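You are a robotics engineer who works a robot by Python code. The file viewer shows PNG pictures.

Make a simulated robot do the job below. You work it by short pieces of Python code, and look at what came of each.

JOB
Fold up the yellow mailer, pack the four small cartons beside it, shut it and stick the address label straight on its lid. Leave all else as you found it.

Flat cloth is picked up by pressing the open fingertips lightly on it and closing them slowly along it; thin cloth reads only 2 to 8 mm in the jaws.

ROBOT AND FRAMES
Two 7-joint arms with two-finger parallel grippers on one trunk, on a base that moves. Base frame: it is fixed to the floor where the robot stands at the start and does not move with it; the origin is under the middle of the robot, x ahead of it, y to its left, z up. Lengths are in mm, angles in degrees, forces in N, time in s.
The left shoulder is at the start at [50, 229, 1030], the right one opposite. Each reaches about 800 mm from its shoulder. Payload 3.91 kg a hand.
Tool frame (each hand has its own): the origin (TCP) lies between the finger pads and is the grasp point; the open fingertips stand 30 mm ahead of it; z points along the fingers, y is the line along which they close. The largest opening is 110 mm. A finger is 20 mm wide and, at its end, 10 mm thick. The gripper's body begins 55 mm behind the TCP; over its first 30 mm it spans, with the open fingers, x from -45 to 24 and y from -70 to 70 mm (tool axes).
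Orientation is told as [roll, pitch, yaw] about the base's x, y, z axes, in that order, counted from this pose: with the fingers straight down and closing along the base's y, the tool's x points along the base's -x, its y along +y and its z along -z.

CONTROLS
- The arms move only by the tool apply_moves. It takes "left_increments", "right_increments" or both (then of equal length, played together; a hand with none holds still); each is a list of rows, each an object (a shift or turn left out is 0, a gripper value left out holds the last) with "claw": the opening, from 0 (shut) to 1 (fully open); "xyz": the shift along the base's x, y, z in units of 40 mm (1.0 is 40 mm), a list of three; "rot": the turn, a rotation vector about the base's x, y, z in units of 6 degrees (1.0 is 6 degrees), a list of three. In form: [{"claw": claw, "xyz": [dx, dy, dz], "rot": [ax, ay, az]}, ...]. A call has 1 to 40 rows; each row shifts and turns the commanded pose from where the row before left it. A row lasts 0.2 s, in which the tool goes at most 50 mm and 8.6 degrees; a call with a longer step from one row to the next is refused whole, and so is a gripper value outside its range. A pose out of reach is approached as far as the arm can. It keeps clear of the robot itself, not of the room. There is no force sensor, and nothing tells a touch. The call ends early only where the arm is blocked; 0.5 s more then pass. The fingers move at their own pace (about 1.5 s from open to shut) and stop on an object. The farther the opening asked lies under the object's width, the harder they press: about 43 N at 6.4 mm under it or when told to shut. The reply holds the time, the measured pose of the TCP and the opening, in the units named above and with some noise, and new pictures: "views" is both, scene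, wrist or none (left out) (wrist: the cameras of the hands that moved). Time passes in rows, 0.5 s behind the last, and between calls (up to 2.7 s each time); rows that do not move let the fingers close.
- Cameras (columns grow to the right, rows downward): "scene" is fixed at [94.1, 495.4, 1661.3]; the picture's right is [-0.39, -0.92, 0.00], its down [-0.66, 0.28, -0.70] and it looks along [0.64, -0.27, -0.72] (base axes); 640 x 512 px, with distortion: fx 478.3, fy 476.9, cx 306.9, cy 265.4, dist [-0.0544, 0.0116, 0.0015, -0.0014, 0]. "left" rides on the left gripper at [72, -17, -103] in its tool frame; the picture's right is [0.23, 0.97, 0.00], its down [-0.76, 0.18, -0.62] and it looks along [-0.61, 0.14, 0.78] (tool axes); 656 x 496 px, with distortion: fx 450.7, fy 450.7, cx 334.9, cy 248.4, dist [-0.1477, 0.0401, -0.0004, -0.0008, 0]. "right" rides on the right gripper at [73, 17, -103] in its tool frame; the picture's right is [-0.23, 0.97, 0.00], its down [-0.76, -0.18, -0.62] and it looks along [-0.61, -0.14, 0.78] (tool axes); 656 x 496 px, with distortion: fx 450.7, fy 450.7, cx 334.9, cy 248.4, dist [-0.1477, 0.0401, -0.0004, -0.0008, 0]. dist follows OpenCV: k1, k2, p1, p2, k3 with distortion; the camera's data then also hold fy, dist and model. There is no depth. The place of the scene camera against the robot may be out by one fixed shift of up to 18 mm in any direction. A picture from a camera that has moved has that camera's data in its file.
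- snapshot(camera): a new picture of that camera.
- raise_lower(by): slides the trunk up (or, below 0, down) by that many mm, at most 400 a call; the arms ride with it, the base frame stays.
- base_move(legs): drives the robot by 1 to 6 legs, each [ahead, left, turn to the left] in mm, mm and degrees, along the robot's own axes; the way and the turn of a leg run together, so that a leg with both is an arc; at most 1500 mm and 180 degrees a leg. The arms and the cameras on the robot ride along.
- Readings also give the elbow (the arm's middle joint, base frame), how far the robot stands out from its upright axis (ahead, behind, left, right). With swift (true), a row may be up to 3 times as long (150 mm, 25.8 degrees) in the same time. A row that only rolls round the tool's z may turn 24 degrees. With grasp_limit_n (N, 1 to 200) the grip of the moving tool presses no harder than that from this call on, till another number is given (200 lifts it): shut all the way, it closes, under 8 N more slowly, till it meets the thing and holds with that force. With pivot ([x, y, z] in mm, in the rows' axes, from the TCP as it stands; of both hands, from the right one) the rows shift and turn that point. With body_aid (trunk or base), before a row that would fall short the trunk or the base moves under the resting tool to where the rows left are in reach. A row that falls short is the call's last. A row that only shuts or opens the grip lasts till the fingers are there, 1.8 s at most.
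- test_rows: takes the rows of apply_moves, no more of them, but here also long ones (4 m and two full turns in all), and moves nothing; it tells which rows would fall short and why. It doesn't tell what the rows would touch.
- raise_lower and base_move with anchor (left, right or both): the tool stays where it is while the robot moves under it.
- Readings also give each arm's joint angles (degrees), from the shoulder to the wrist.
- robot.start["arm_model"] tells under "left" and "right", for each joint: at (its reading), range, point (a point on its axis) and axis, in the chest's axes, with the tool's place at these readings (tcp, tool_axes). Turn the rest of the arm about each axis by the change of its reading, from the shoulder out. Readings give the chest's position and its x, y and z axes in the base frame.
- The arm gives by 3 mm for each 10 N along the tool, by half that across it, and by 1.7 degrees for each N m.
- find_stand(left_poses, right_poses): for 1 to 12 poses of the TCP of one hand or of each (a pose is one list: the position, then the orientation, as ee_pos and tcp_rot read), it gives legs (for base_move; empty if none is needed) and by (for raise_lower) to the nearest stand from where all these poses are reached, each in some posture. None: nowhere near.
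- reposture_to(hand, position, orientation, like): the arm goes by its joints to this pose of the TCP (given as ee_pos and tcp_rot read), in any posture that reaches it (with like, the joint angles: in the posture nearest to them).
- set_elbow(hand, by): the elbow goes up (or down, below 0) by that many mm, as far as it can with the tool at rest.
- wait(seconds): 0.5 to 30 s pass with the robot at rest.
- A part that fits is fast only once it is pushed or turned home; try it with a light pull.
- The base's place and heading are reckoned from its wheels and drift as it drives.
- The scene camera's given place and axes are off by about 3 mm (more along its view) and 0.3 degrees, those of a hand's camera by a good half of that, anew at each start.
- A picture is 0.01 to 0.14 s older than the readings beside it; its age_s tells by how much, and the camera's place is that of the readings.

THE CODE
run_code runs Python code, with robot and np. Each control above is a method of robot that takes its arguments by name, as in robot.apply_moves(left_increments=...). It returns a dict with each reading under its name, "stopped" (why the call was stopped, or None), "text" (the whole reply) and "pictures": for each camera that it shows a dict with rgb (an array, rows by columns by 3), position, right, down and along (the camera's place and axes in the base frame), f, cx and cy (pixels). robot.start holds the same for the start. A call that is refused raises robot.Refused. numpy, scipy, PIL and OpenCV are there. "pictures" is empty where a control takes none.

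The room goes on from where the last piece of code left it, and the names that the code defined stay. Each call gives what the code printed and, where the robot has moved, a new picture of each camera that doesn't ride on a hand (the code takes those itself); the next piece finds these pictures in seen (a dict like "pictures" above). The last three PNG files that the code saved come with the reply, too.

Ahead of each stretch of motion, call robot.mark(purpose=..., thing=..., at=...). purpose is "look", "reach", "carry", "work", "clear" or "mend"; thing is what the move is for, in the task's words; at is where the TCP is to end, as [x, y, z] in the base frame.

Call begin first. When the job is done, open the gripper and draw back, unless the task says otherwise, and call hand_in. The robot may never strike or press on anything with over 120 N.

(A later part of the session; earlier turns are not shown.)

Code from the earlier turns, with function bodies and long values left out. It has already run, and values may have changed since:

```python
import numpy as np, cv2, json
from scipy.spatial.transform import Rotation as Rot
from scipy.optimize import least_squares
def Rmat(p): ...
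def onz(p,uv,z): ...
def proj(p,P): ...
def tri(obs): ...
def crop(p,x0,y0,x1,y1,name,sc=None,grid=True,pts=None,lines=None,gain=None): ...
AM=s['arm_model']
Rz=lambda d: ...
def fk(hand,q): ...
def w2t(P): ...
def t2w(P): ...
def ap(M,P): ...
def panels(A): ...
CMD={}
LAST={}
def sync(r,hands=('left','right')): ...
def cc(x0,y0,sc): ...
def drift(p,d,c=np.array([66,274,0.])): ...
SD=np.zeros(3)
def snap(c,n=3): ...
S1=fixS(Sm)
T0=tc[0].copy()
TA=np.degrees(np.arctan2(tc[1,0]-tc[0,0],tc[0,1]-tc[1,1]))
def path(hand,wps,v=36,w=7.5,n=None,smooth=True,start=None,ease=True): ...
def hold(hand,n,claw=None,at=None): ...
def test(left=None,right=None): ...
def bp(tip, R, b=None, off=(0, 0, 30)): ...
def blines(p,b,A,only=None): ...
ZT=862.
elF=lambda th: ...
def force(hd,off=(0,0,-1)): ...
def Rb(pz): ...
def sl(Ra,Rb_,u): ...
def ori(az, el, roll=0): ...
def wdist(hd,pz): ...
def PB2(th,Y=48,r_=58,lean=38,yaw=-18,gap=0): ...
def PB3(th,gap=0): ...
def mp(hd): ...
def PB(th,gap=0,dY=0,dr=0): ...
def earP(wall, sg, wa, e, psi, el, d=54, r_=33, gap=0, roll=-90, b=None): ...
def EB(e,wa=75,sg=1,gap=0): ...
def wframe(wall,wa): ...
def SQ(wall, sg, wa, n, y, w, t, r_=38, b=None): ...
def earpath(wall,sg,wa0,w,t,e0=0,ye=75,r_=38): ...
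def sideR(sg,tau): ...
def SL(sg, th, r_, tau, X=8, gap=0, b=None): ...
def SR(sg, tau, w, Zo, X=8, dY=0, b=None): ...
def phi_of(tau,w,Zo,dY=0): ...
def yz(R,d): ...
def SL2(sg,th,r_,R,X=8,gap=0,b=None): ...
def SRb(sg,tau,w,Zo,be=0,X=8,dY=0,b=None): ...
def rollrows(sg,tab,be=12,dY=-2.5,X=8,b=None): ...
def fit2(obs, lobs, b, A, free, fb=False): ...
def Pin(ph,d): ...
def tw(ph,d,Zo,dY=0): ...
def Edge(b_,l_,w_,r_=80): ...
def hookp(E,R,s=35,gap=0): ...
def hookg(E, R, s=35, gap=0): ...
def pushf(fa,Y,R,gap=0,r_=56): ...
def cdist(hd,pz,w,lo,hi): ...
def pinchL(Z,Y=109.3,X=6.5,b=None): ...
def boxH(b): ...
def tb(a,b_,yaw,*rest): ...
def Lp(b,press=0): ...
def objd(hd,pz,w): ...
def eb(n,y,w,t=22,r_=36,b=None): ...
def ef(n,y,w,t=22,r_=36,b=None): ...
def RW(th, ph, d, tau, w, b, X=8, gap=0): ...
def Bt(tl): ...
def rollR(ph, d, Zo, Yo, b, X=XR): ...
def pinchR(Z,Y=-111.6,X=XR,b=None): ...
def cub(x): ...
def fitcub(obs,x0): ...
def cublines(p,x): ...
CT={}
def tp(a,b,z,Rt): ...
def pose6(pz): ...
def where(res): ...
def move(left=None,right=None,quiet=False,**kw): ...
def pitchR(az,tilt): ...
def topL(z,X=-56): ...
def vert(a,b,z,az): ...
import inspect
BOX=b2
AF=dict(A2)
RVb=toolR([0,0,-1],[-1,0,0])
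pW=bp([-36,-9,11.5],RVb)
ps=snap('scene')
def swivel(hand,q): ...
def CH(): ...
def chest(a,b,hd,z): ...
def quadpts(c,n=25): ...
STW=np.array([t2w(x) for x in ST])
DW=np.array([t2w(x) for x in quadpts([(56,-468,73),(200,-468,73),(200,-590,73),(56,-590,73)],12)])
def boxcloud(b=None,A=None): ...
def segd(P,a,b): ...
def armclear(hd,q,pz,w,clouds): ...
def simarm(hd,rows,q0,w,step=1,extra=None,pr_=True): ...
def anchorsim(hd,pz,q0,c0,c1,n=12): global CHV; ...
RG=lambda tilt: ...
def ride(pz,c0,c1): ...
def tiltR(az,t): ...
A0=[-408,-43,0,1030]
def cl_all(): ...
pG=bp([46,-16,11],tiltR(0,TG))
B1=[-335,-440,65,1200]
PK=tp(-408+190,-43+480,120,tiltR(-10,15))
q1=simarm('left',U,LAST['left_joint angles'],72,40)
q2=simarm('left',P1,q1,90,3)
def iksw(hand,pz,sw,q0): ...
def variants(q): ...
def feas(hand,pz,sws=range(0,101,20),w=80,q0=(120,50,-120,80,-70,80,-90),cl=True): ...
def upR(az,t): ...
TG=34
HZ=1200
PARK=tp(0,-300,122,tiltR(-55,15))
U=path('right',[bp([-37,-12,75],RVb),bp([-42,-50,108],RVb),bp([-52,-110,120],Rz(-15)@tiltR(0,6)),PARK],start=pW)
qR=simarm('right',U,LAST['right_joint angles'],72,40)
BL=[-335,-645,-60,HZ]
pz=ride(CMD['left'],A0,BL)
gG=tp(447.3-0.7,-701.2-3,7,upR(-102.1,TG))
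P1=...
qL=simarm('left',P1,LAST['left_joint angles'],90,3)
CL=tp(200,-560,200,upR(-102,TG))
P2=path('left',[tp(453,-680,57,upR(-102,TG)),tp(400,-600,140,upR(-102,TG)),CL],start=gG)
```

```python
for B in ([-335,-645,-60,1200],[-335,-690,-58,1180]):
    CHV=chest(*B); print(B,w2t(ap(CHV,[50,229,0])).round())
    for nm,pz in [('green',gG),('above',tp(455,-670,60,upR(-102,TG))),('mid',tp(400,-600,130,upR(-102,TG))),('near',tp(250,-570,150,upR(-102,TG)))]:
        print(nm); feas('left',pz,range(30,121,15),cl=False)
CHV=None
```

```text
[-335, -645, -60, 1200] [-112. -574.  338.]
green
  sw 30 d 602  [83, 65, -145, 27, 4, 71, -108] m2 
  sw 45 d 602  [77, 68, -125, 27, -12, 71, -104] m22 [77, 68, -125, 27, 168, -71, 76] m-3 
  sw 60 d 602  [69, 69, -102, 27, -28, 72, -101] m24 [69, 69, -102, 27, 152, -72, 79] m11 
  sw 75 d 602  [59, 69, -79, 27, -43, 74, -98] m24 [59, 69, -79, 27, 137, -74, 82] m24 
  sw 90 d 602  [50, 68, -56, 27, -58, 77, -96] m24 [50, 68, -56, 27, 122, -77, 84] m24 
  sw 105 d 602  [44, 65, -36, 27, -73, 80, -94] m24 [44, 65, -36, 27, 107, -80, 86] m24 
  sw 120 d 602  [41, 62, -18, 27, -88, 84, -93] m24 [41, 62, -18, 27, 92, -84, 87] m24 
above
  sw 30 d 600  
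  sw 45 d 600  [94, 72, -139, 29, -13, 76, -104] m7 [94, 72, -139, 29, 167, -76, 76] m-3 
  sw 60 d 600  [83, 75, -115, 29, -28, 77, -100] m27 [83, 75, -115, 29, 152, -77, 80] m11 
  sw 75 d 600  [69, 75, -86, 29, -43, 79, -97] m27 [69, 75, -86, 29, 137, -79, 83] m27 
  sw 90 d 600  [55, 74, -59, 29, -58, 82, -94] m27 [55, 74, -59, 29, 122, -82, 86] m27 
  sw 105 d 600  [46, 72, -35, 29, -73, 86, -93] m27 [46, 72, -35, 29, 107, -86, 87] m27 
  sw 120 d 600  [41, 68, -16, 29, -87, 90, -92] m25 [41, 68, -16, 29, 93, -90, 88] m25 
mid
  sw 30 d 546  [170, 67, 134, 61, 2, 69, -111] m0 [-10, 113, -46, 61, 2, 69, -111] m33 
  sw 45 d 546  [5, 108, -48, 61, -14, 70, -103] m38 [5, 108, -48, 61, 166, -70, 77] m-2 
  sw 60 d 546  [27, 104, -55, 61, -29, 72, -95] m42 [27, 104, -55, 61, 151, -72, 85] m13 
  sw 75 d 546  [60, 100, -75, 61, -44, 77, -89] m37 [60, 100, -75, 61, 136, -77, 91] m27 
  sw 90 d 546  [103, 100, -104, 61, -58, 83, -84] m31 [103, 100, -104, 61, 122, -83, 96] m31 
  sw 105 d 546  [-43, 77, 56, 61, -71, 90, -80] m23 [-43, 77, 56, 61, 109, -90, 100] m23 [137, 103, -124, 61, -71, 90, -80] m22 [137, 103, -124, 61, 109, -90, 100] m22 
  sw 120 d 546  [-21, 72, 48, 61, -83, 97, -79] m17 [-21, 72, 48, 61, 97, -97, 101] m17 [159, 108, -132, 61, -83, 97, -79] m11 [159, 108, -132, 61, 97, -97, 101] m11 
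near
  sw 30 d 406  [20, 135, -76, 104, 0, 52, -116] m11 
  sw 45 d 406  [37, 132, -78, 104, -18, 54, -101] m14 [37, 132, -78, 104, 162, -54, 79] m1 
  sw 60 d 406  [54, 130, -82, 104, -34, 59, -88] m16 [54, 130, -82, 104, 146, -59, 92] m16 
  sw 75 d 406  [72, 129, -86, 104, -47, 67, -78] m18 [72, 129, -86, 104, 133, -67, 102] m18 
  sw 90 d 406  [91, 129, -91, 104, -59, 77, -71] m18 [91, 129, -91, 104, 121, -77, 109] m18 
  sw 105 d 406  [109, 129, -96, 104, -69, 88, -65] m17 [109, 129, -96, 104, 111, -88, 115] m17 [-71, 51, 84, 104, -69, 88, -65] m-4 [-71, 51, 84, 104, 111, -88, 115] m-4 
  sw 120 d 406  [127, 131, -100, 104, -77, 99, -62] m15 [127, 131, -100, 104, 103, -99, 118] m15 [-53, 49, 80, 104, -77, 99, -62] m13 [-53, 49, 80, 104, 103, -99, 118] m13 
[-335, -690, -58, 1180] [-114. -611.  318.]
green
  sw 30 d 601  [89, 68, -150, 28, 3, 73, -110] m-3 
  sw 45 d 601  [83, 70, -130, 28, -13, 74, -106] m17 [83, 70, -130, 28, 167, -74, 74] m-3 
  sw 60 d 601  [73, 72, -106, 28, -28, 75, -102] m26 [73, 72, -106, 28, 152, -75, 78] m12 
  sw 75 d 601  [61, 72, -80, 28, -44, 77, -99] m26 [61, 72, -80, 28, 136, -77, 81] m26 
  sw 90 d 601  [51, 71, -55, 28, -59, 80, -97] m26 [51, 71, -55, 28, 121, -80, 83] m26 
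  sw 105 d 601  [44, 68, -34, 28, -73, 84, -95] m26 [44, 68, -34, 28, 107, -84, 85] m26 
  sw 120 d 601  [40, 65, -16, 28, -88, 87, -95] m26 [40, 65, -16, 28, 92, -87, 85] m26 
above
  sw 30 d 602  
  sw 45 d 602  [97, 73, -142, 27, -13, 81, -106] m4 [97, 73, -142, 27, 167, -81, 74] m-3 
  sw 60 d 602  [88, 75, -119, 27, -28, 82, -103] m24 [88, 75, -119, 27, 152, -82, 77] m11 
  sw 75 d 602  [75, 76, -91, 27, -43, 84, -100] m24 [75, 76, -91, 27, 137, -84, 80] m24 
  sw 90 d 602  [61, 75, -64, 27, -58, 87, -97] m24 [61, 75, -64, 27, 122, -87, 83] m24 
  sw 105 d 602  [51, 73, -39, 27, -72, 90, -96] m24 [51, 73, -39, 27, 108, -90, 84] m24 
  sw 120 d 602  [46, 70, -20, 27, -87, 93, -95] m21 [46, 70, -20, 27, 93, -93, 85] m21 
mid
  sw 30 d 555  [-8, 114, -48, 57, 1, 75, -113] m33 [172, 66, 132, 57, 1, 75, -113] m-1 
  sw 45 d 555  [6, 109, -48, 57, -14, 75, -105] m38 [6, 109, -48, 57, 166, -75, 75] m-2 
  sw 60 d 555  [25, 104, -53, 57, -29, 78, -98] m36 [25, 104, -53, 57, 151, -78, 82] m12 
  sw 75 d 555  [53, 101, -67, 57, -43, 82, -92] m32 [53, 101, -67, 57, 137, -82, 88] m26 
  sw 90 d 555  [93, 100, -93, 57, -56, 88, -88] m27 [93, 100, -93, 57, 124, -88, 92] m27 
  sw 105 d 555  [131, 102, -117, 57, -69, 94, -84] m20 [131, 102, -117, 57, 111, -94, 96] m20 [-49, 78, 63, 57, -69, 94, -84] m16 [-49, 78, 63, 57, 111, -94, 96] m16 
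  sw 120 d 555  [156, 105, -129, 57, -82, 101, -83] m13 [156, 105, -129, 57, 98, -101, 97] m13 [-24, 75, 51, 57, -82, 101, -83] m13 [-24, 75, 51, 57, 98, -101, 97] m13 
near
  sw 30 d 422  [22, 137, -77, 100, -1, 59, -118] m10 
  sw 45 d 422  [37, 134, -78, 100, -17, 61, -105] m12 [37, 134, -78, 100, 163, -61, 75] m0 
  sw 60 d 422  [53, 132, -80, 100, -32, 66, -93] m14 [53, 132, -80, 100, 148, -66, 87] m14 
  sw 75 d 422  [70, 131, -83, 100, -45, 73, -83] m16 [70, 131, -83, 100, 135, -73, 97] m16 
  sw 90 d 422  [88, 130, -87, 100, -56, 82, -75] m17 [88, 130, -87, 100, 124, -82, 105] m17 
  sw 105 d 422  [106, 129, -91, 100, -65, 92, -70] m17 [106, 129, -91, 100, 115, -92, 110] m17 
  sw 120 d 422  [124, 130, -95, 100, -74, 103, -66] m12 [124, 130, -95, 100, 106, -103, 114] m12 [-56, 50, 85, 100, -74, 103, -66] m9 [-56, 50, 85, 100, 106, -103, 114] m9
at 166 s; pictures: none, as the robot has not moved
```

```python
HZ=1180
BL=[-335,-645,-60,HZ]; BR=[-335,-715,40,HZ]; A2=[-345,-120,0,HZ]
CHV=None
SIDE=ride(tp(160,-575,165,upR(-125,20)),BL,A0); print('side',w2t(SIDE[0]).round())
PLs=path('left',[SIDE])
qL0=simarm('left',PLs,LAST['left_joint angles'],30,4)
for hd_ in (0,-15,-30,-40,-50,-60):
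    c=[-335,-645,hd_,HZ]; CHV=chest(*c); print(hd_,armclear('left',qL0,ride(SIDE,A0,c),90,cl_all()),armclear('right',qR,ride(PARK,A0,c),72,cl_all()))
CHV=chest(*BL); pz=ride(SIDE,A0,BL)
P1=path('left',[tp(400,-600,130,upR(-106,30)),tp(455,-670,57,upR(-102.1,TG)),gG],start=pz)
qL=simarm('left',P1,qL0,90,2)
print('back')
CL=tp(170,-575,165,upR(-125,25))
P2=path('left',[tp(453,-680,57,upR(-102,TG)),tp(400,-600,130,upR(-102,TG)),CL],start=gG)
qL2=simarm('left',P2,qL,69,3)
CHV=None
```

```text
side [-225.  430.   43.]
0 [-75. 207. 121.] [ 137.   62. -109.  121.  -59.   99. -127.] 0.0 sw -83 d 335 {'stand': (799, 'body'), 'disp': (633, 'body'), 'box': (218, 'body')}
4 [-113.  258.   95.] [ 140.   79. -112.  127.  -60.  103. -105.] 0.0 sw -95 d 308 {'stand': (852, 'up'), 'disp': (699, 'body'), 'box': (276, 'body')}
8 [-149.  310.   69.] [ 141.   98. -111.  130.  -64.  110.  -86.] 0.0 sw -110 d 296 {'stand': (852, 'up'), 'disp': (720, 'up'), 'box': (333, 'body')}
12 [-184.  361.   44.] [128. 114. -98. 129. -68. 113. -74.] 0.0 sw -117 d 300 {'stand': (852, 'up'), 'disp': (720, 'up'), 'box': (387, 'cam')}
16 [-217.  415.   18.] [124. 128. -93. 124. -74. 113. -63.] 0.0 sw -119 d 320 {'stand': (852, 'up'), 'disp': (720, 'up'), 'box': (391, 'up')}
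17 [-221.  421.   15.] [123. 129. -93. 124. -74. 113. -61.] 0.0 sw -119 d 323 {'stand': (852, 'up'), 'disp': (720, 'up'), 'box': (391, 'up')}
min {'stand': (799, 'body', 0), 'disp': (633, 'body', 0), 'box': (218, 'body', 0)} maxerr 0.0
0 {'stand': (345, 'up'), 'disp': (349, 'tip-'), 'box': (141, 'tip-')} {'stand': (153, 'cam'), 'disp': (339, 'tip+'), 'box': (554, 'cam')}
-15 {'stand': (289, 'up'), 'disp': (244, 'tip-'), 'box': (79, 'tip-')} {'stand': (224, 'cam'), 'disp': (407, 'cam'), 'box': (650, 'cam')}
-30 {'stand': (231, 'up'), 'disp': (150, 'tip-'), 'box': (37, 'body')} {'stand': (304, 'cam'), 'disp': (476, 'cam'), 'box': (728, 'up')}
-40 {'stand': (191, 'up'), 'disp': (101, 'tip-'), 'box': (82, 'body')} {'stand': (357, 'cam'), 'disp': (523, 'cam'), 'box': (736, 'up')}
-50 {'stand': (142, 'cam'), 'disp': (88, 'tip-'), 'box': (63, 'elb')} {'stand': (408, 'cam'), 'disp': (569, 'cam'), 'box': (739, 'up')}
-60 {'stand': (74, 'body'), 'disp': (88, 'tip+'), 'box': (30, 'elb')} {'stand': (458, 'cam'), 'disp': (588, 'up'), 'box': (737, 'up')}
0 [ 179. -572.  165.] [123. 128. -93. 119. -76. 113. -64.] 0.0 sw -119 d 344 {'stand': (79, 'body'), 'disp': (88, 'tip+'), 'box': (28, 'elb')}
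2 [ 250. -568.  161.] [124. 121. -96. 102. -79. 110. -70.] 0.0 sw -118 d 413 {'stand': (87, 'cam'), 'disp': (84, 'tip+'), 'box': (30, 'elb')}
4 [ 321. -576.  152.] [ 125.  112. -102.   84.  -79.  103.  -75.] 0.0 sw -113 d 478 {'stand': (81, 'cam'), 'disp': (104, 'tip+'), 'box': (52, 'elb')}
6 [ 388. -596.  134.] [ 125.  102. -112.   64.  -72.   94.  -81.] 0.0 sw -104 d 537 {'stand': (67, 'cam'), 'disp': (148, 'tip+'), 'box': (75, 'elb')}
8 [ 438. -631.  101.] [ 112.   86. -124.   43.  -48.   83.  -92.] 0.0 sw -78 d 581 {'stand': (54, 'cam'), 'disp': (177, 'elb'), 'box': (139, 'elb')}
10 [ 454. -675.   49.] [  90.   75. -123.   31.  -26.   76.  -99.] 0.0 sw -58 d 598 {'stand': (43, 'tip+'), 'disp': (161, 'elb'), 'box': (191, 'elb')}
12 [ 447. -704.    7.] [  82.   71. -121.   31.  -20.   71. -101.] 0.0 sw -52 d 598 {'stand': (11, 'tip+'), 'disp': (145, 'elb'), 'box': (208, 'elb')}
min {'stand': (11, 'tip+', 12), 'disp': (84, 'tip+', 2), 'box': (27, 'elb', 1)} maxerr 0.0
back
0 [ 449. -697.   24.] [  85.   73. -122.   33.  -23.   72.  -99.] 0.0 sw -55 d 596 {'stand': (29, 'tip+'), 'disp': (153, 'elb'), 'box': (200, 'elb')}
3 [ 437. -634.  102.] [ 106.   88. -117.   45.  -48.   82.  -90.] 0.0 sw -80 d 578 {'stand': (56, 'cam'), 'disp': (173, 'elb'), 'box': (131, 'elb')}
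6 [ 358. -586.  143.] [110. 108. -98.  73. -67.  92. -79.] 0.0 sw -101 d 512 {'stand': (83, 'cam'), 'disp': (134, 'tip+'), 'box': (57, 'elb')}
9 [ 255. -568.  161.] [108. 121. -90.  99. -69. 100. -75.] 0.0 sw -107 d 426 {'stand': (96, 'tip-'), 'disp': (85, 'tip+'), 'box': (43, 'elb')}
12 [ 170. -575.  165.] [108. 129. -87. 118. -67. 102. -69.] 0.0 sw -108 d 346 {'stand': (80, 'body'), 'disp': (87, 'tip+'), 'box': (47, 'elb')}
min {'stand': (29, 'tip+', 0), 'disp': (85, 'tip+', 9), 'box': (42, 'elb', 10)} maxerr 0.0
at 166 s; pictures: none, as the robot has not moved
```

```python
pW2=bp([-36,-9,9.6],RVb)
PARK=tp(0,-300,132,tiltR(-55,15))
U=path('right',[bp([-37,-12,75],RVb),bp([-42,-50,110],RVb),bp([-52,-110,126],Rz(-15)@tiltR(0,6)),PARK],start=pW2)
rows=[[pW2[0],pW2[1],None]]+hold('right',1,74,at=pW2)+U
test(right=rows)
robot.mark(purpose='clear',thing='white carton',at=[float(v) for v in PARK[0]])
r=move(right=rows)
robot.mark(purpose='reach',thing='green carton',at=[float(v) for v in gG[0]])
r=robot.raise_lower(by=150); LAST.update(r); sync(r); print(r['text'])
pr=snap('right'); ps=snap('scene')
crop(pr,0,0,656,496,'r.png',2,lines=sum([cublines(pr,CT[k]) for k in ('blue','green','red')],[]))
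crop(ps,140,170,460,440,'s.png',4)
```

```text
13 rows: every row is in reach
t 168.9 stopped None
left [ 308.9  612.3 1016.2] [-0.2 -0.1  9. ] w 30.0 err [-0.75  0.18 -0.8 ] [-0.18 -0.13 -0.  ] q [ 137.   60. -108.  120.  -59.   98. -130.] elb [  74.  791. 1154.]
right [ 529.9  166.  1023.8] [  0.3 -14.7 -36.5] w 74.2 err [0.43 0.7  0.82] [ 0.41  0.07 -0.06] q [ 146.   47. -124.  112.  -68.   92.  -72.] elb [ 379.  -84. 1206.]
t: 171.3
left_ee_pos: [308.1, 612.6, 1164.9]
left_tcp_rot: [-0.2, -0.1, 9.0]
left_width: 30.0
left_joint angles: [137.3, 59.5, -108.7, 120.3, -58.7, 98.0, -130.2]
left_elbow: [72.0, 790.7, 1303.6]
right_ee_pos: [531.2, 165.2, 1173.2]
right_tcp_rot: [0.3, -14.7, -36.4]
right_width: 74.2
right_joint angles: [145.6, 46.8, -124.1, 112.1, -67.7, 91.8, -72.0]
right_elbow: [383.3, -81.8, 1356.7]
trunk travel left (down, up): [-400.0, 103.0]
robot x, y, heading: [66.1, 274.7, 18.5]
stands out: [458.0, 295.0, 553.0, 515.0]
chest position: [64.2, 276.3, 1178.0]
chest axes: [[0.9488, 0.316, 0.0], [-0.316, 0.9488, 0.0], [0.0, 0.0, 1.0]]
at 171 s; pictures: scene, r.png, s.png
```

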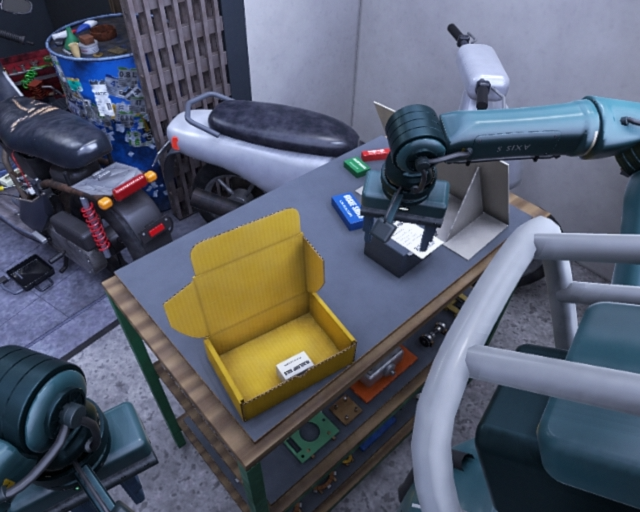

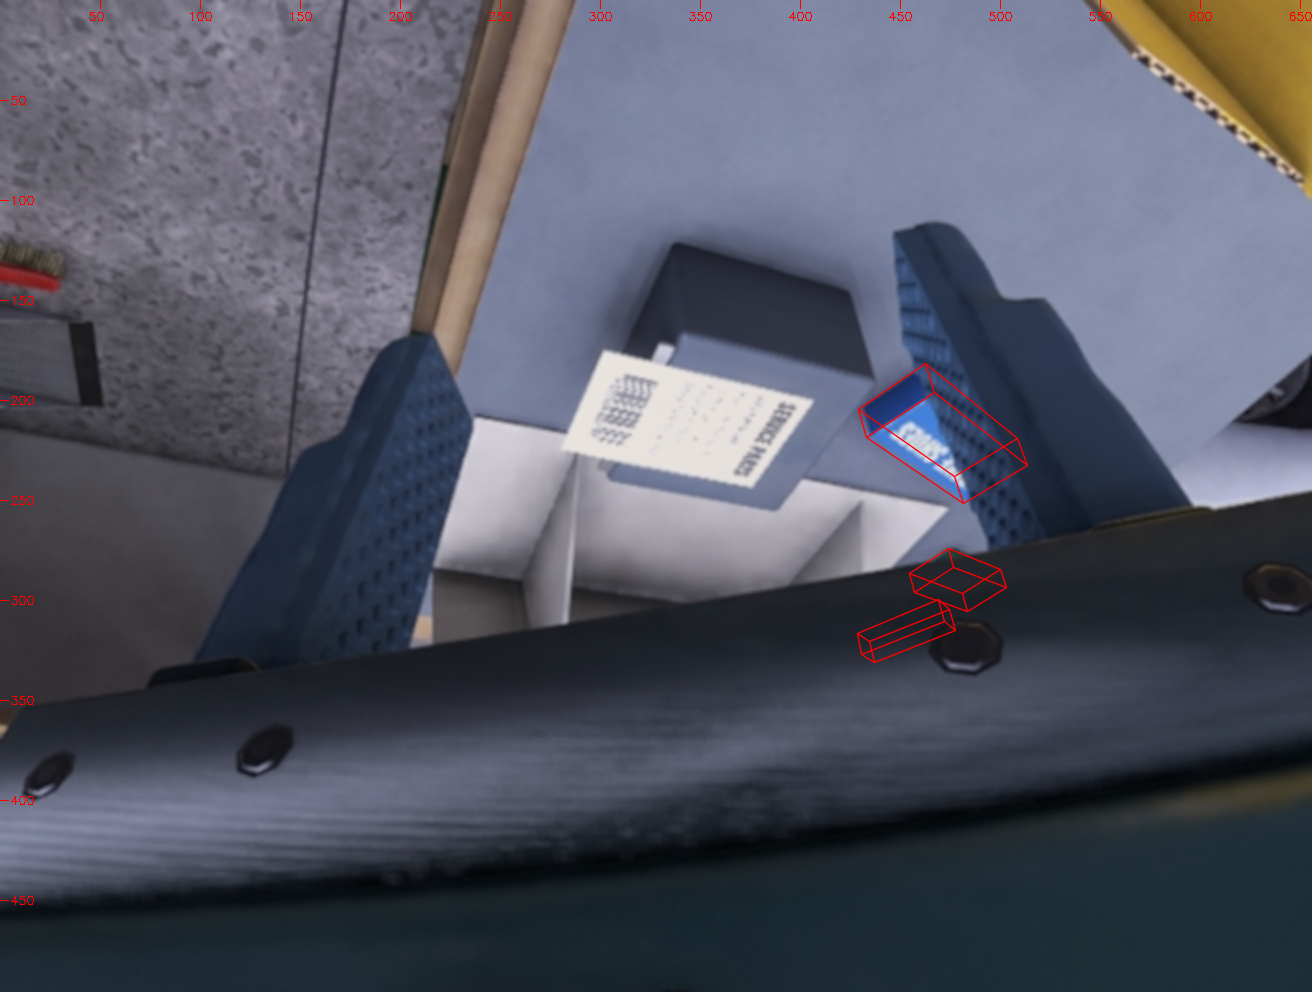

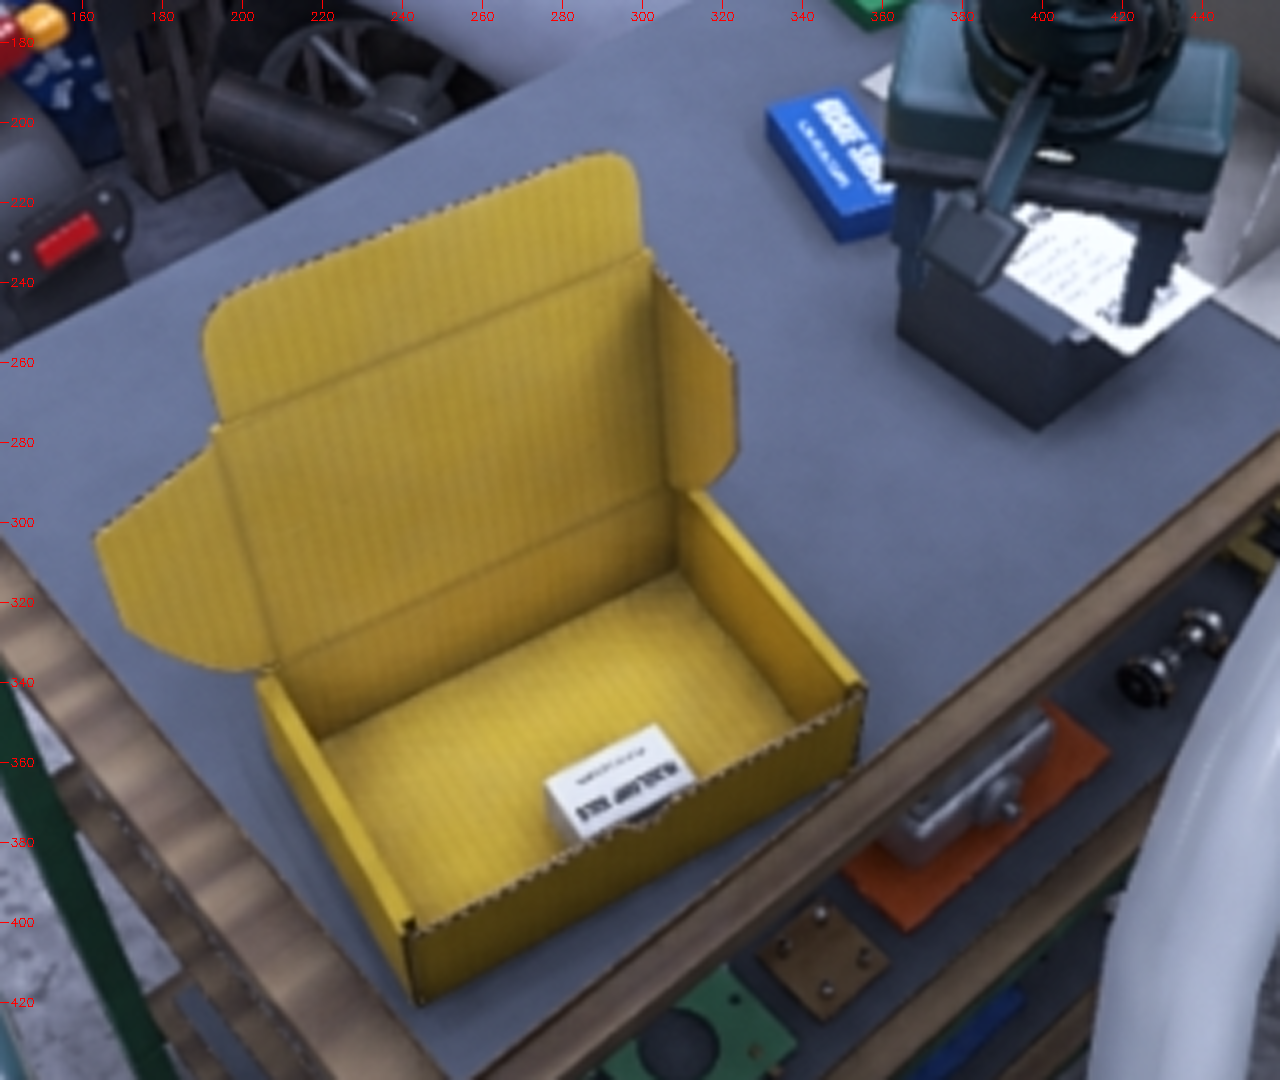

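```python
for uv in [(30,130),(0,122),(50,200),(0,200),(140,238),(0,215)]: print(uv,w2t(onz(pr,uv,0)).round())
for uv in [(508,164),(374,102)]:
    print([w2t(onz(S1,uv,ZT+z)).round().tolist() for z in (230,243,260,280)])
print([w2t(onz(S1,uv,ZT+4)).round().tolist() for uv in [(508,224),(468,260),(356,190)]])
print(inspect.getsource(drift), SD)
ax=w2t([LAST['robot x, y, heading'][0],LAST['robot x, y, heading'][1],ZT]); print(ax,LAST['robot x, y, heading'][2]-TA)
def leg_to(a,b,hd):
    x,y,h0=LAST['robot x, y, heading']; t=t2w([a,b,0]); turn=(TA+hd)-h0
    m=np.radians(h0+turn/2); k=1 if abs(turn)<1e-6 else np.sin(np.radians(turn/2))/np.radians(turn/2)
    d=np.array([t[0]-x,t[1]-y])/k
    return [float(d[0]*np.cos(m)+d[1]*np.sin(m)),float(-d[0]*np.sin(m)+d[1]*np.cos(m)),float(turn)]
print(leg_to(-338,-645,0),leg_to(-338,-645,-15))
res=robot.find_stand(left_poses=[pose6(gG)]); print(res['text'] if isinstance(res,dict) and 'text' in res else res); print(where(res))
```

```text
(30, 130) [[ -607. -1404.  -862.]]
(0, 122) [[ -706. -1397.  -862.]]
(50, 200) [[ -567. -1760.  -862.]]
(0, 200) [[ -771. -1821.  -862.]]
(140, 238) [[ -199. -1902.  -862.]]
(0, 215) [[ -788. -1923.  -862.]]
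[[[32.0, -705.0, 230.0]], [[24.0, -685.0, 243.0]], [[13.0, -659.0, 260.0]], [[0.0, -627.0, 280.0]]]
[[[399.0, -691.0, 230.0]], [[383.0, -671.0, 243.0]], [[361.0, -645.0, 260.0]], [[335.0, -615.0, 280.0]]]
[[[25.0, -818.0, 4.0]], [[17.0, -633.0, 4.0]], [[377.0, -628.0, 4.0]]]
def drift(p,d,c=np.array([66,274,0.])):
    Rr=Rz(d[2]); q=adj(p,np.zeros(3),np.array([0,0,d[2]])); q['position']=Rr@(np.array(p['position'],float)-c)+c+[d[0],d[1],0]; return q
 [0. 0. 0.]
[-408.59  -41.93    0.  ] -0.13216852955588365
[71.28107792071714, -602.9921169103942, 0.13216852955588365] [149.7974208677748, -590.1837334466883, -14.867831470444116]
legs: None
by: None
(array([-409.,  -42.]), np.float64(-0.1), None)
at 171 s; pictures: scene
```

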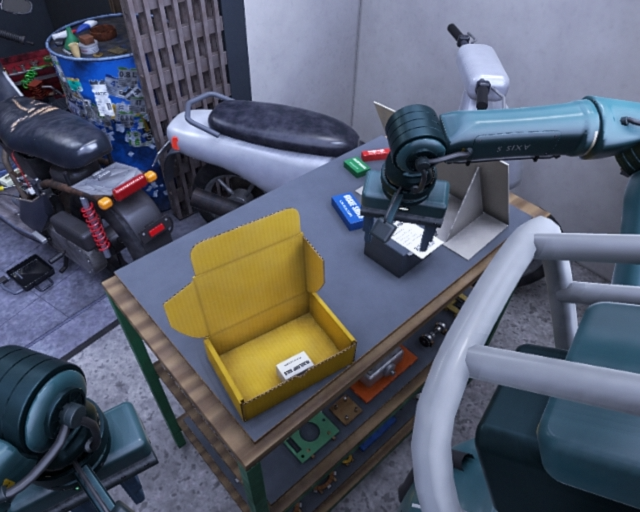

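```python
AC=[-408.6,-41.9,-0.13,1178]; BL=[-337,-645,-60,1178]
tr=lambda pz:ride(pz,BL,AC)
wp=[tp(160,-575,165,upR(-125,20)),tp(400,-600,130,upR(-106,30)),tp(455,-670,57,upR(-102.1,TG)),gG]
P=path('left',[tr(x) for x in wp],smooth=False)
test(left=P)
for da in (5,10,15):
    g2=[gG[0]+Rz(TA)@np.array([da,0,0.]),gG[1]]
    P=path('left',[tr(x) for x in wp[:3]+[g2]],smooth=False); print(da); test(left=P)
res=robot.find_stand(left_poses=[pose6(tr(gG))]); print(res['text'])
for da in (0,20,40,60):
    g2=[gG[0]-Rz(TA)@np.array([da,0,0.]),gG[1]]
    res=robot.find_stand(left_poses=[pose6(g2)]); print(da,res['text'].replace('\n',' '),where(res))
```

```text
30 rows: every row is in reach
5
30 rows: every row is in reach
10
30 rows: every row is in reach
15
30 rows: left hand would fall short: row 30 (row 30: the arm is stretched; short by 13.0 mm and 0.0 degrees; the last pose is in reach with the trunk moved by -50.0 mm; with body_aid the robot looks for a place from which the rows are in reach)
legs: [[0.0, 150.0, 0.0]]
by: 0.0
0 legs: None by: None (array([-409.,  -42.]), np.float64(-0.1), None)
20 legs: [[75.0, -525.0, 0.0], [0.0, 0.0, -60.0]] by: -100.0 (array([-335., -567.]), np.float64(-60.1), -100.0)
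40 legs: [[75.0, -525.0, 0.0], [0.0, 0.0, -60.0]] by: -100.0 (array([-335., -567.]), np.float64(-60.1), -100.0)
60 legs: [[75.0, -525.0, 0.0], [0.0, 0.0, -60.0]] by: -100.0 (array([-335., -567.]), np.float64(-60.1), -100.0)
at 171 s; pictures: scene
```

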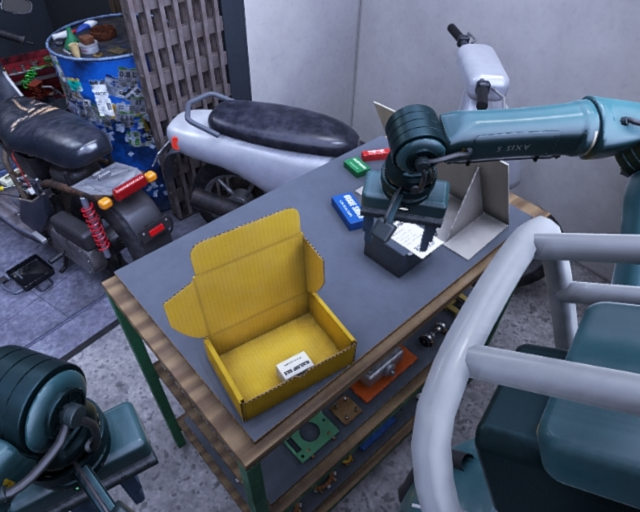

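```python
leg=leg_to(-336,-640,0); leg[2]=0.0
r=robot.base_move(legs=[leg]); LAST.update(r); sync(r); print(r['text'])
pr=snap('right'); pl=snap('left'); ps=snap('scene')
def standlines(p):
    L=[]
    for c in ([(18,-630,4),(378,-628,4),(380,-818,4),(22,-818,4)],[(22,-818,4),(380,-818,4),(383,-675,243),(23,-683,243)]):
        for i in range(4):
            Qs=np.array([t2w(x) for x in np.linspace(c[i],c[(i+1)%4],9)]); cc_=(Qs-p['position'])@Rmat(p).T; ok=(cc_[:,2]>20)&(np.hypot(cc_[:,0],cc_[:,1])<1.15*cc_[:,2]); uv=proj(p,Qs)
            L+=[(uv[j],uv[j+1]) for j in range(8) if ok[j] and ok[j+1]]
    return L
def vis(p,x):
    c=(cub(x)((0,0,1))-p['position'])@Rmat(p).T; return c[2]>30 and np.hypot(c[0],c[1])<1.0*c[2]
def alllines(p,names=('blue','green','red')): return standlines(p)+sum([cublines(p,x) for x in [CT[k] for k in names]+[[143.9,-529.5,1.4,107,118,70.5]] if vis(p,x)],[])
crop(pr,0,0,656,496,'r.png',2,lines=alllines(pr))
crop(pl,0,0,656,496,'l.png',2,lines=alllines(pl)+blines(pl,BOX,AF,only=['f','oR','b','wR','lid']))
```

```text
t: 177.0
left_ee_pos: [574.4, 56.6, 1166.8]
left_tcp_rot: [-0.1, -0.2, 8.6]
left_width: 30.0
left_joint angles: [137.4, 59.5, -108.6, 120.2, -58.6, 98.2, -130.3]
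left_elbow: [337.3, 238.2, 1303.0]
right_ee_pos: [789.2, -390.9, 1173.3]
right_tcp_rot: [0.2, -14.7, -36.7]
right_width: 74.2
right_joint angles: [145.6, 46.7, -124.0, 112.0, -67.6, 91.9, -72.0]
right_elbow: [638.6, -641.4, 1360.2]
trunk travel left (down, up): [-399.0, 104.0]
robot x, y, heading: [326.8, -278.7, 17.5]
stands out: [458.0, 295.0, 553.0, 514.0]
chest position: [324.2, -276.5, 1178.2]
chest axes: [[0.9511, 0.3089, 0.0002], [-0.3089, 0.9511, -0.0005], [-0.0004, 0.0004, 1.0]]
at 177 s; pictures: scene, r.png, l.png
```

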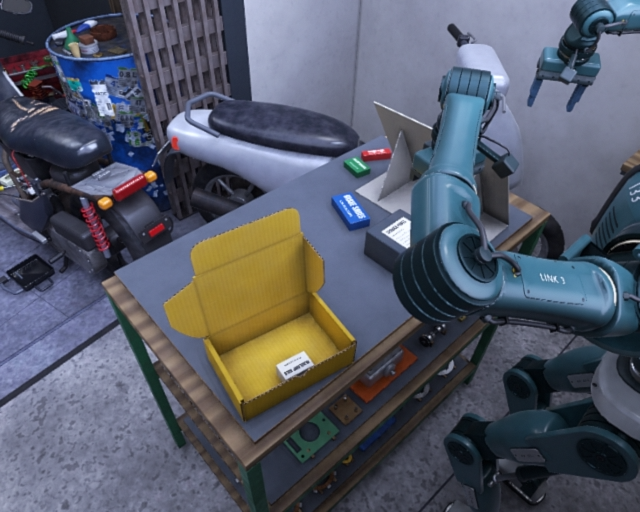

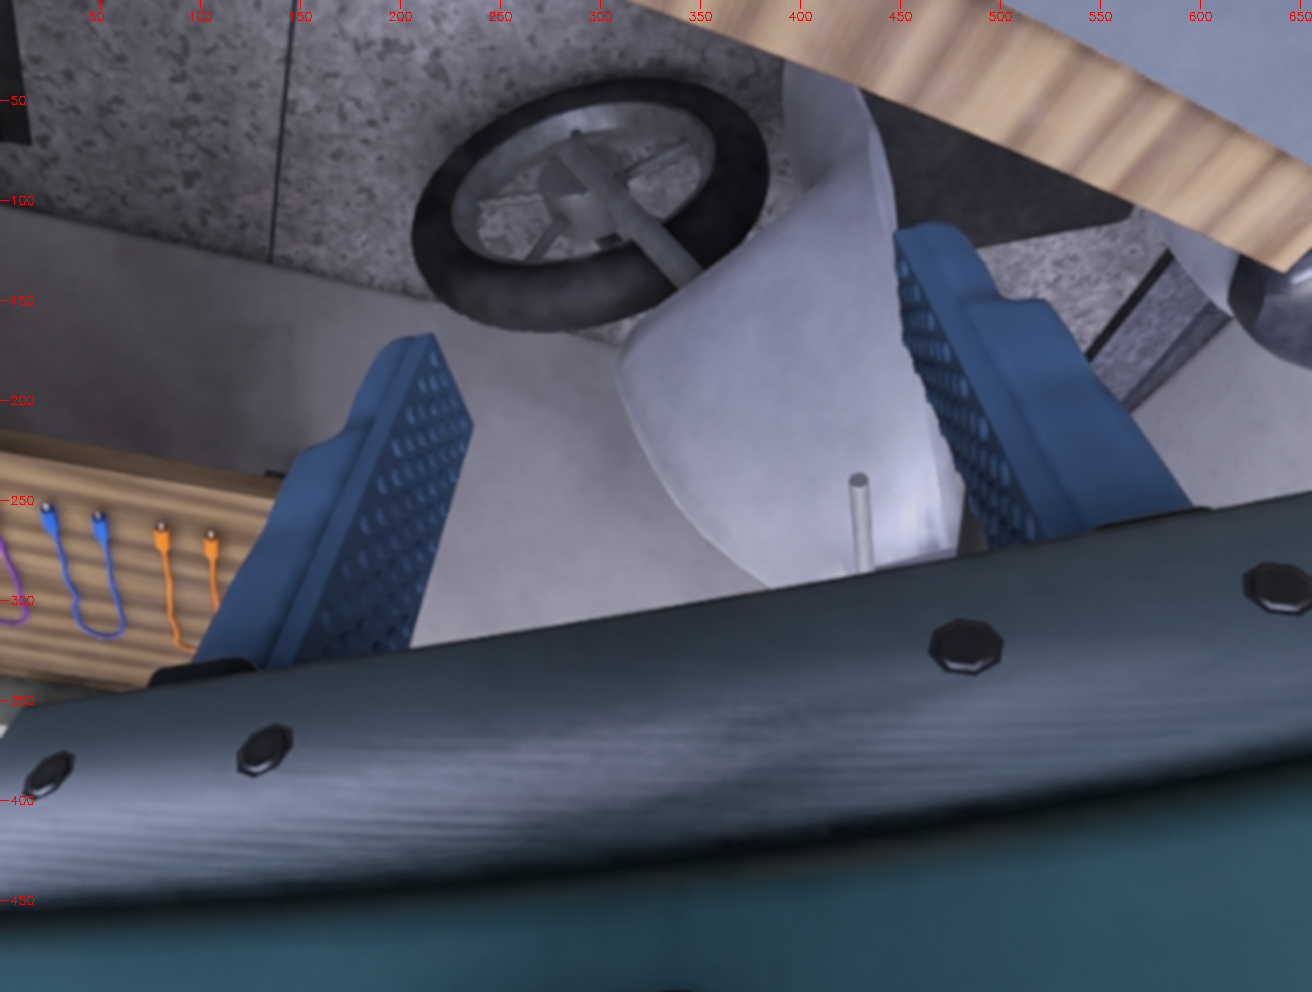

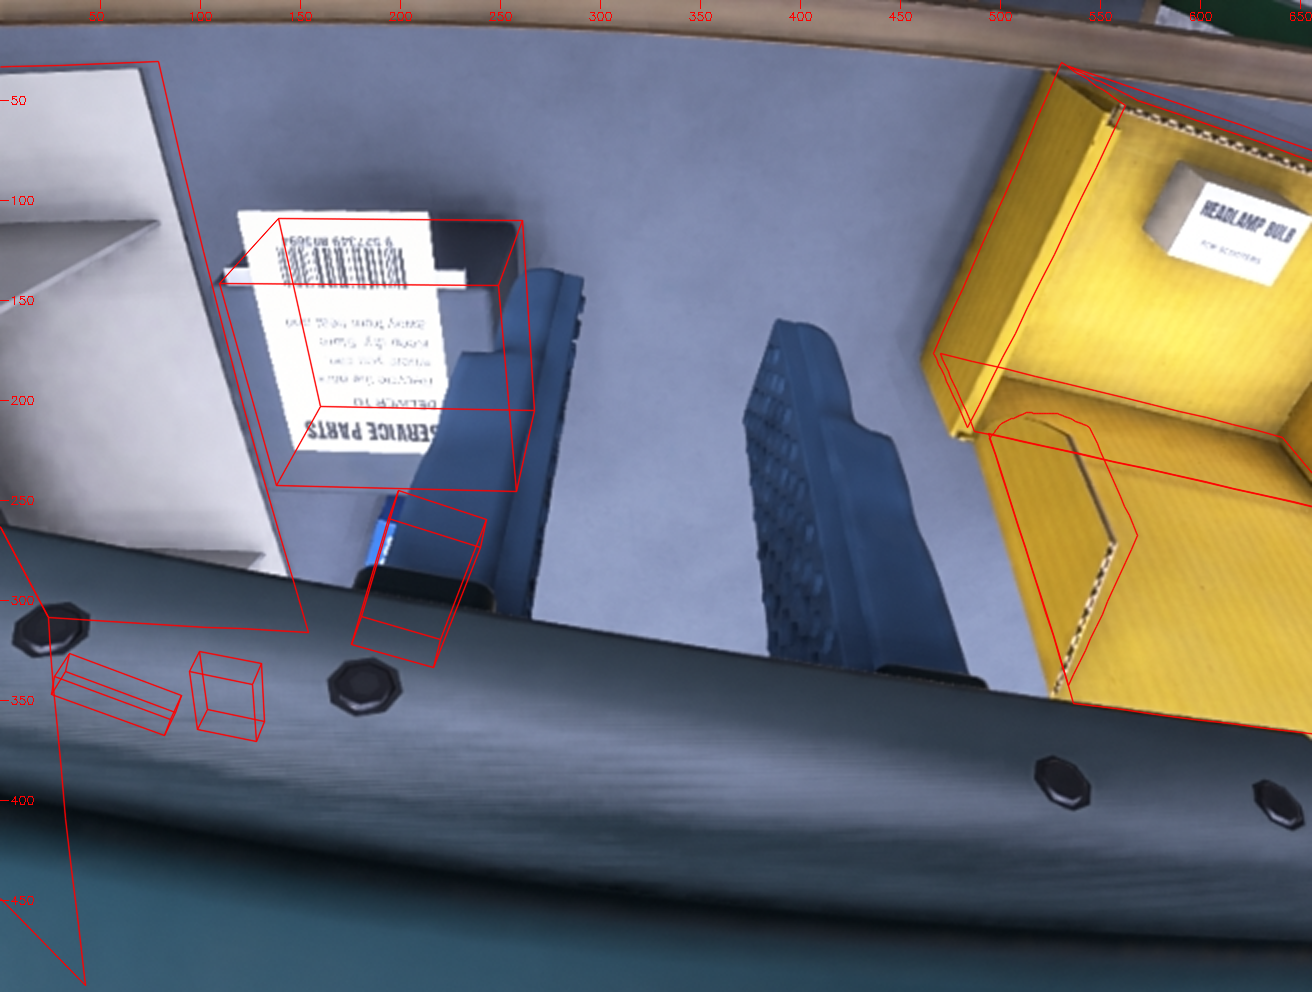

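```python
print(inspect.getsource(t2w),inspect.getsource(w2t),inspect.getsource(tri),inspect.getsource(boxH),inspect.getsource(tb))
crop(S1,350,180,520,290,'s.png',7)
crop(pl,0,0,330,250,'l.png',4)
```

```text
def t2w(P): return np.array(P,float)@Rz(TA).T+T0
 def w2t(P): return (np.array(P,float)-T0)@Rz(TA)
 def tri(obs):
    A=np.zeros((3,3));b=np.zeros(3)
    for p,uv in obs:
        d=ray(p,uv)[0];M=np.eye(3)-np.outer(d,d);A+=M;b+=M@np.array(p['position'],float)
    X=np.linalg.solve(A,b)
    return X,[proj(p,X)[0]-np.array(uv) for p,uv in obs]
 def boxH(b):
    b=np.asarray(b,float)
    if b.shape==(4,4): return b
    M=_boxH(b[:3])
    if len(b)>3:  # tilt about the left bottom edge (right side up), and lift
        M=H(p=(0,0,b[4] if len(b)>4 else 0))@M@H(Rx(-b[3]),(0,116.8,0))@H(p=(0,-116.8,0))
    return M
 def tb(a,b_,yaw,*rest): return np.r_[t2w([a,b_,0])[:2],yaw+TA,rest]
at 177 s; pictures: s.png, l.png
```

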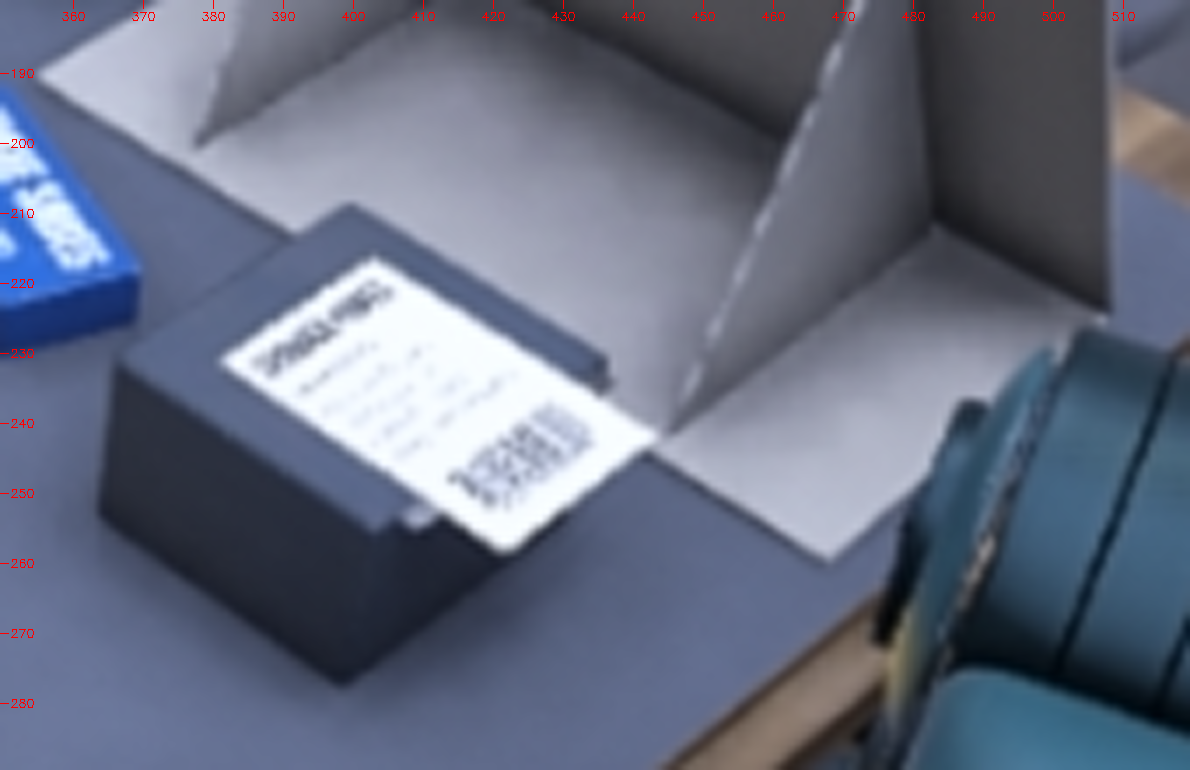

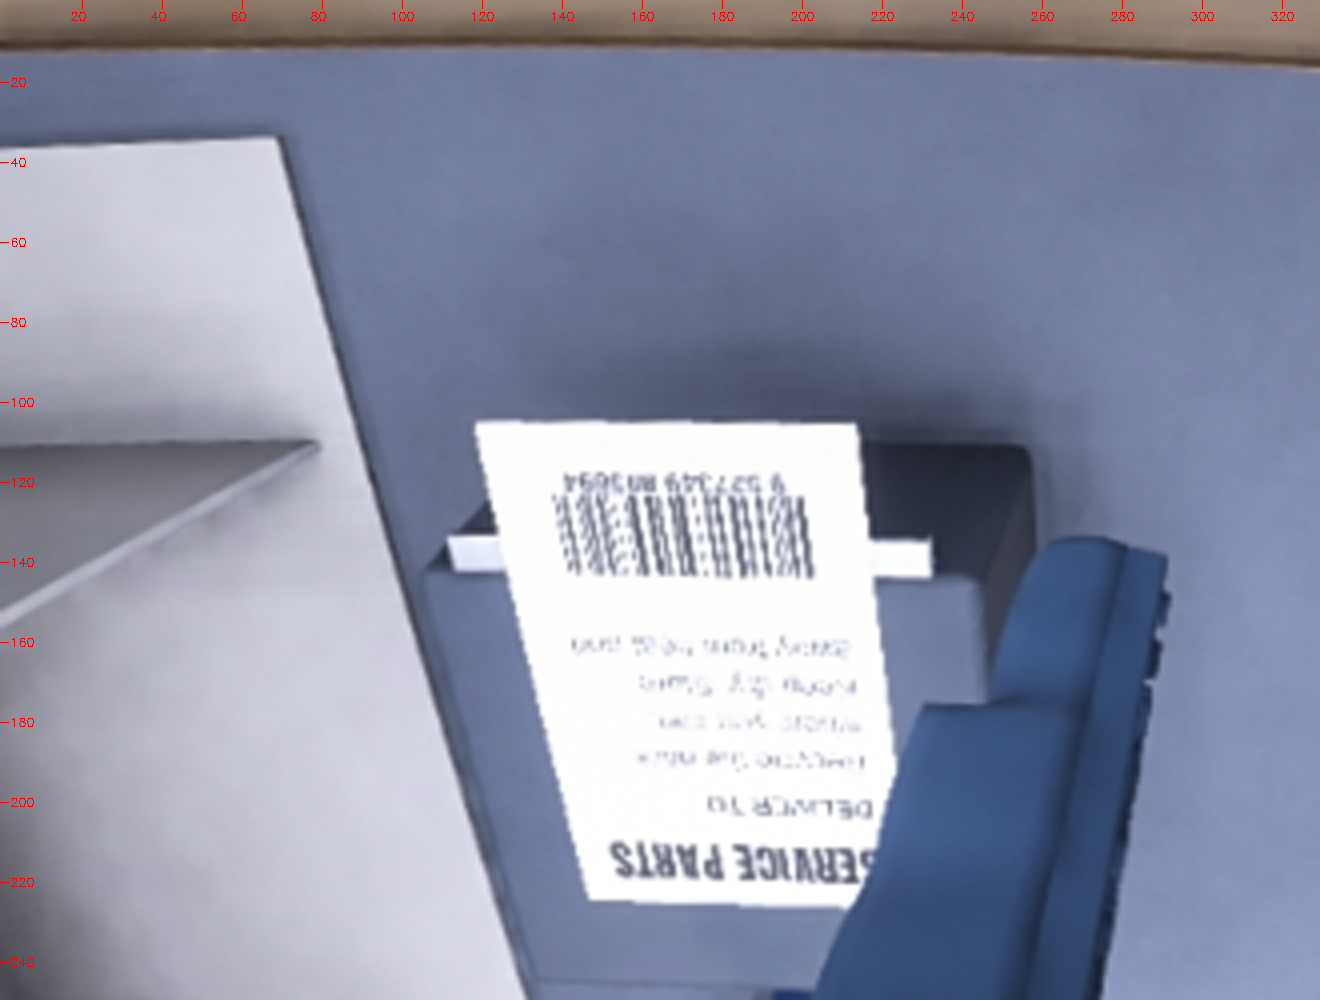

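```python
hs=cc(350,180,7); hl=cc(0,0,4)
ROOM=dict(T0=T0.copy(),TA=TA)
LM={'st_nl':w2t(onz(S1,hs(829,560),ZT+3)).ravel(),'st_fl':w2t(onz(S1,hs(36,76),ZT+3)).ravel(),'lb_nr':w2t(onz(S1,hs(661,438),ZT+71.5)).ravel(),'lb_nl':w2t(onz(S1,hs(506,555),ZT+71.5)).ravel(),
    'lb_fr':w2t(onz(S1,hs(375,256),ZT+71.5)).ravel(),'lb_fl':w2t(onz(S1,hs(218,362),ZT+71.5)).ravel(),'dp_nl0':w2t(onz(S1,hs(343,687),ZT)).ravel(),'gus1':w2t(onz(S1,hs(670,432),ZT+3)).ravel(),'gus2':w2t(onz(S1,hs(196,146),ZT+3)).ravel()}
for k,v in LM.items(): print(k,v.round(1))
BOXT=np.r_[w2t([BOX[0],BOX[1],ZT])[:2],BOX[2]-TA]; print(BOXT)
ST_T=w2t(STW); D_T=w2t(DW)
def setframe(T0n,TAn):
    global T0,TA,BOX,STW,DW,SD
    bt=np.r_[w2t([BOX[0],BOX[1],ZT])[:2],BOX[2]-TA]
    T0=np.array(T0n,float); TA=float(TAn); BOX=tb(*bt); STW=t2w(ST_T); DW=t2w(D_T)
    c=np.array([66,274,0.]); th=TA-ROOM['TA']; d=T0-(Rz(th)@(ROOM['T0']-c)+c); SD=np.array([d[0],d[1],th]); print('SD',SD.round(2))
def fitframe(obs,apply=True,wth=0.3):
    c=t2w(np.mean([o[2] for o in obs],0)); ct=w2t(c)
    def un(x):
        ta=TA+x[2]; return c+[x[0],x[1],0]-Rz(ta)@ct,ta
    def f(x):
        t0,ta=un(x); return np.r_[np.concatenate([proj(p,Rz(ta)@np.array(P,float)+t0)[0]-np.array(uv) for p,uv,P in obs]),wth*x[2]]
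    so=least_squares(f,np.zeros(3)); print('shift(table)',(Rz(-TA)@np.r_[so.x[:2],0])[:2].round(1),'rot',so.x[2].round(2),'res',so.fun.round(1))
    if apply: setframe(*un(so.x))
def boxpt(pn,l): return w2t(ap(boxH(BOX)@panels(AF)[pn][0],list(l)+[0]*(3-len(l))))
obs=[(pl,hl(277,136),LM['st_nl']),(pl,hl(475,422),LM['lb_nr']),(pl,hl(856,423),LM['lb_nl']),(pl,hl(589,899),LM['lb_fr']),(pl,hl(318,444),LM['gus1']),(pl,(131.5,277.5),LM['gus2']),(pl,(521,36),boxpt('base',(-75,-116.8))),(pl,(460,178),boxpt('base',(75,-116.8)))]
fitframe(obs)
ps=snap('scene'); S1d=drift(S1,SD)
for nm,o in [('lever',[(pr,(429.5,240)),(S1d,(503.5,111))]),('shelf',[(pr,(135,236)),(S1d,(621,171))])]:
    X,e=tri(o); print(nm,w2t(X).round(),np.round(e,1))
x,y,h0=LAST['robot x, y, heading']; print(w2t([x,y,ZT]),h0-TA, w2t(LAST['chest position']))
```

```text
st_nl [  18.  -635.2    3. ]
st_fl [ 378.5 -624.6    3. ]
lb_nr [  56.2 -570.9   71.5]
lb_nl [  55.4 -492.8   71.5]
lb_fr [ 174.1 -570.7   71.5]
lb_fl [ 172.7 -491.9   71.5]
dp_nl0 [  89.1 -471.5    0. ]
gus1 [  91.8 -645.8    3. ]
gus2 [ 308.1 -639.1    3. ]
[  92.85 -135.7    -9.76]
shift(table) [ 3.3 -4.4] rot -0.18 res [ 0.9  0.  -1.  -0.7  0.8  0.5 -2.1  1.  -0.6  1.4 -0.5  0.3  2.3 -1.2  0.   0.9 -0.1]
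SD [ 5.39 -1.2  -0.18]
lever [  248. -1085.   133.] [[0.2 0.2]
 [0.  0.1]]
shelf [  -43. -1430.   -71.] [[ 1.4 -1.5]
 [ 1.1 -0.6]]
[-341.21 -646.55    0.  ] -0.9555563668392573 [-342.98 -643.64  316.2 ]
at 177 s; pictures: none, as the robot has not moved
```

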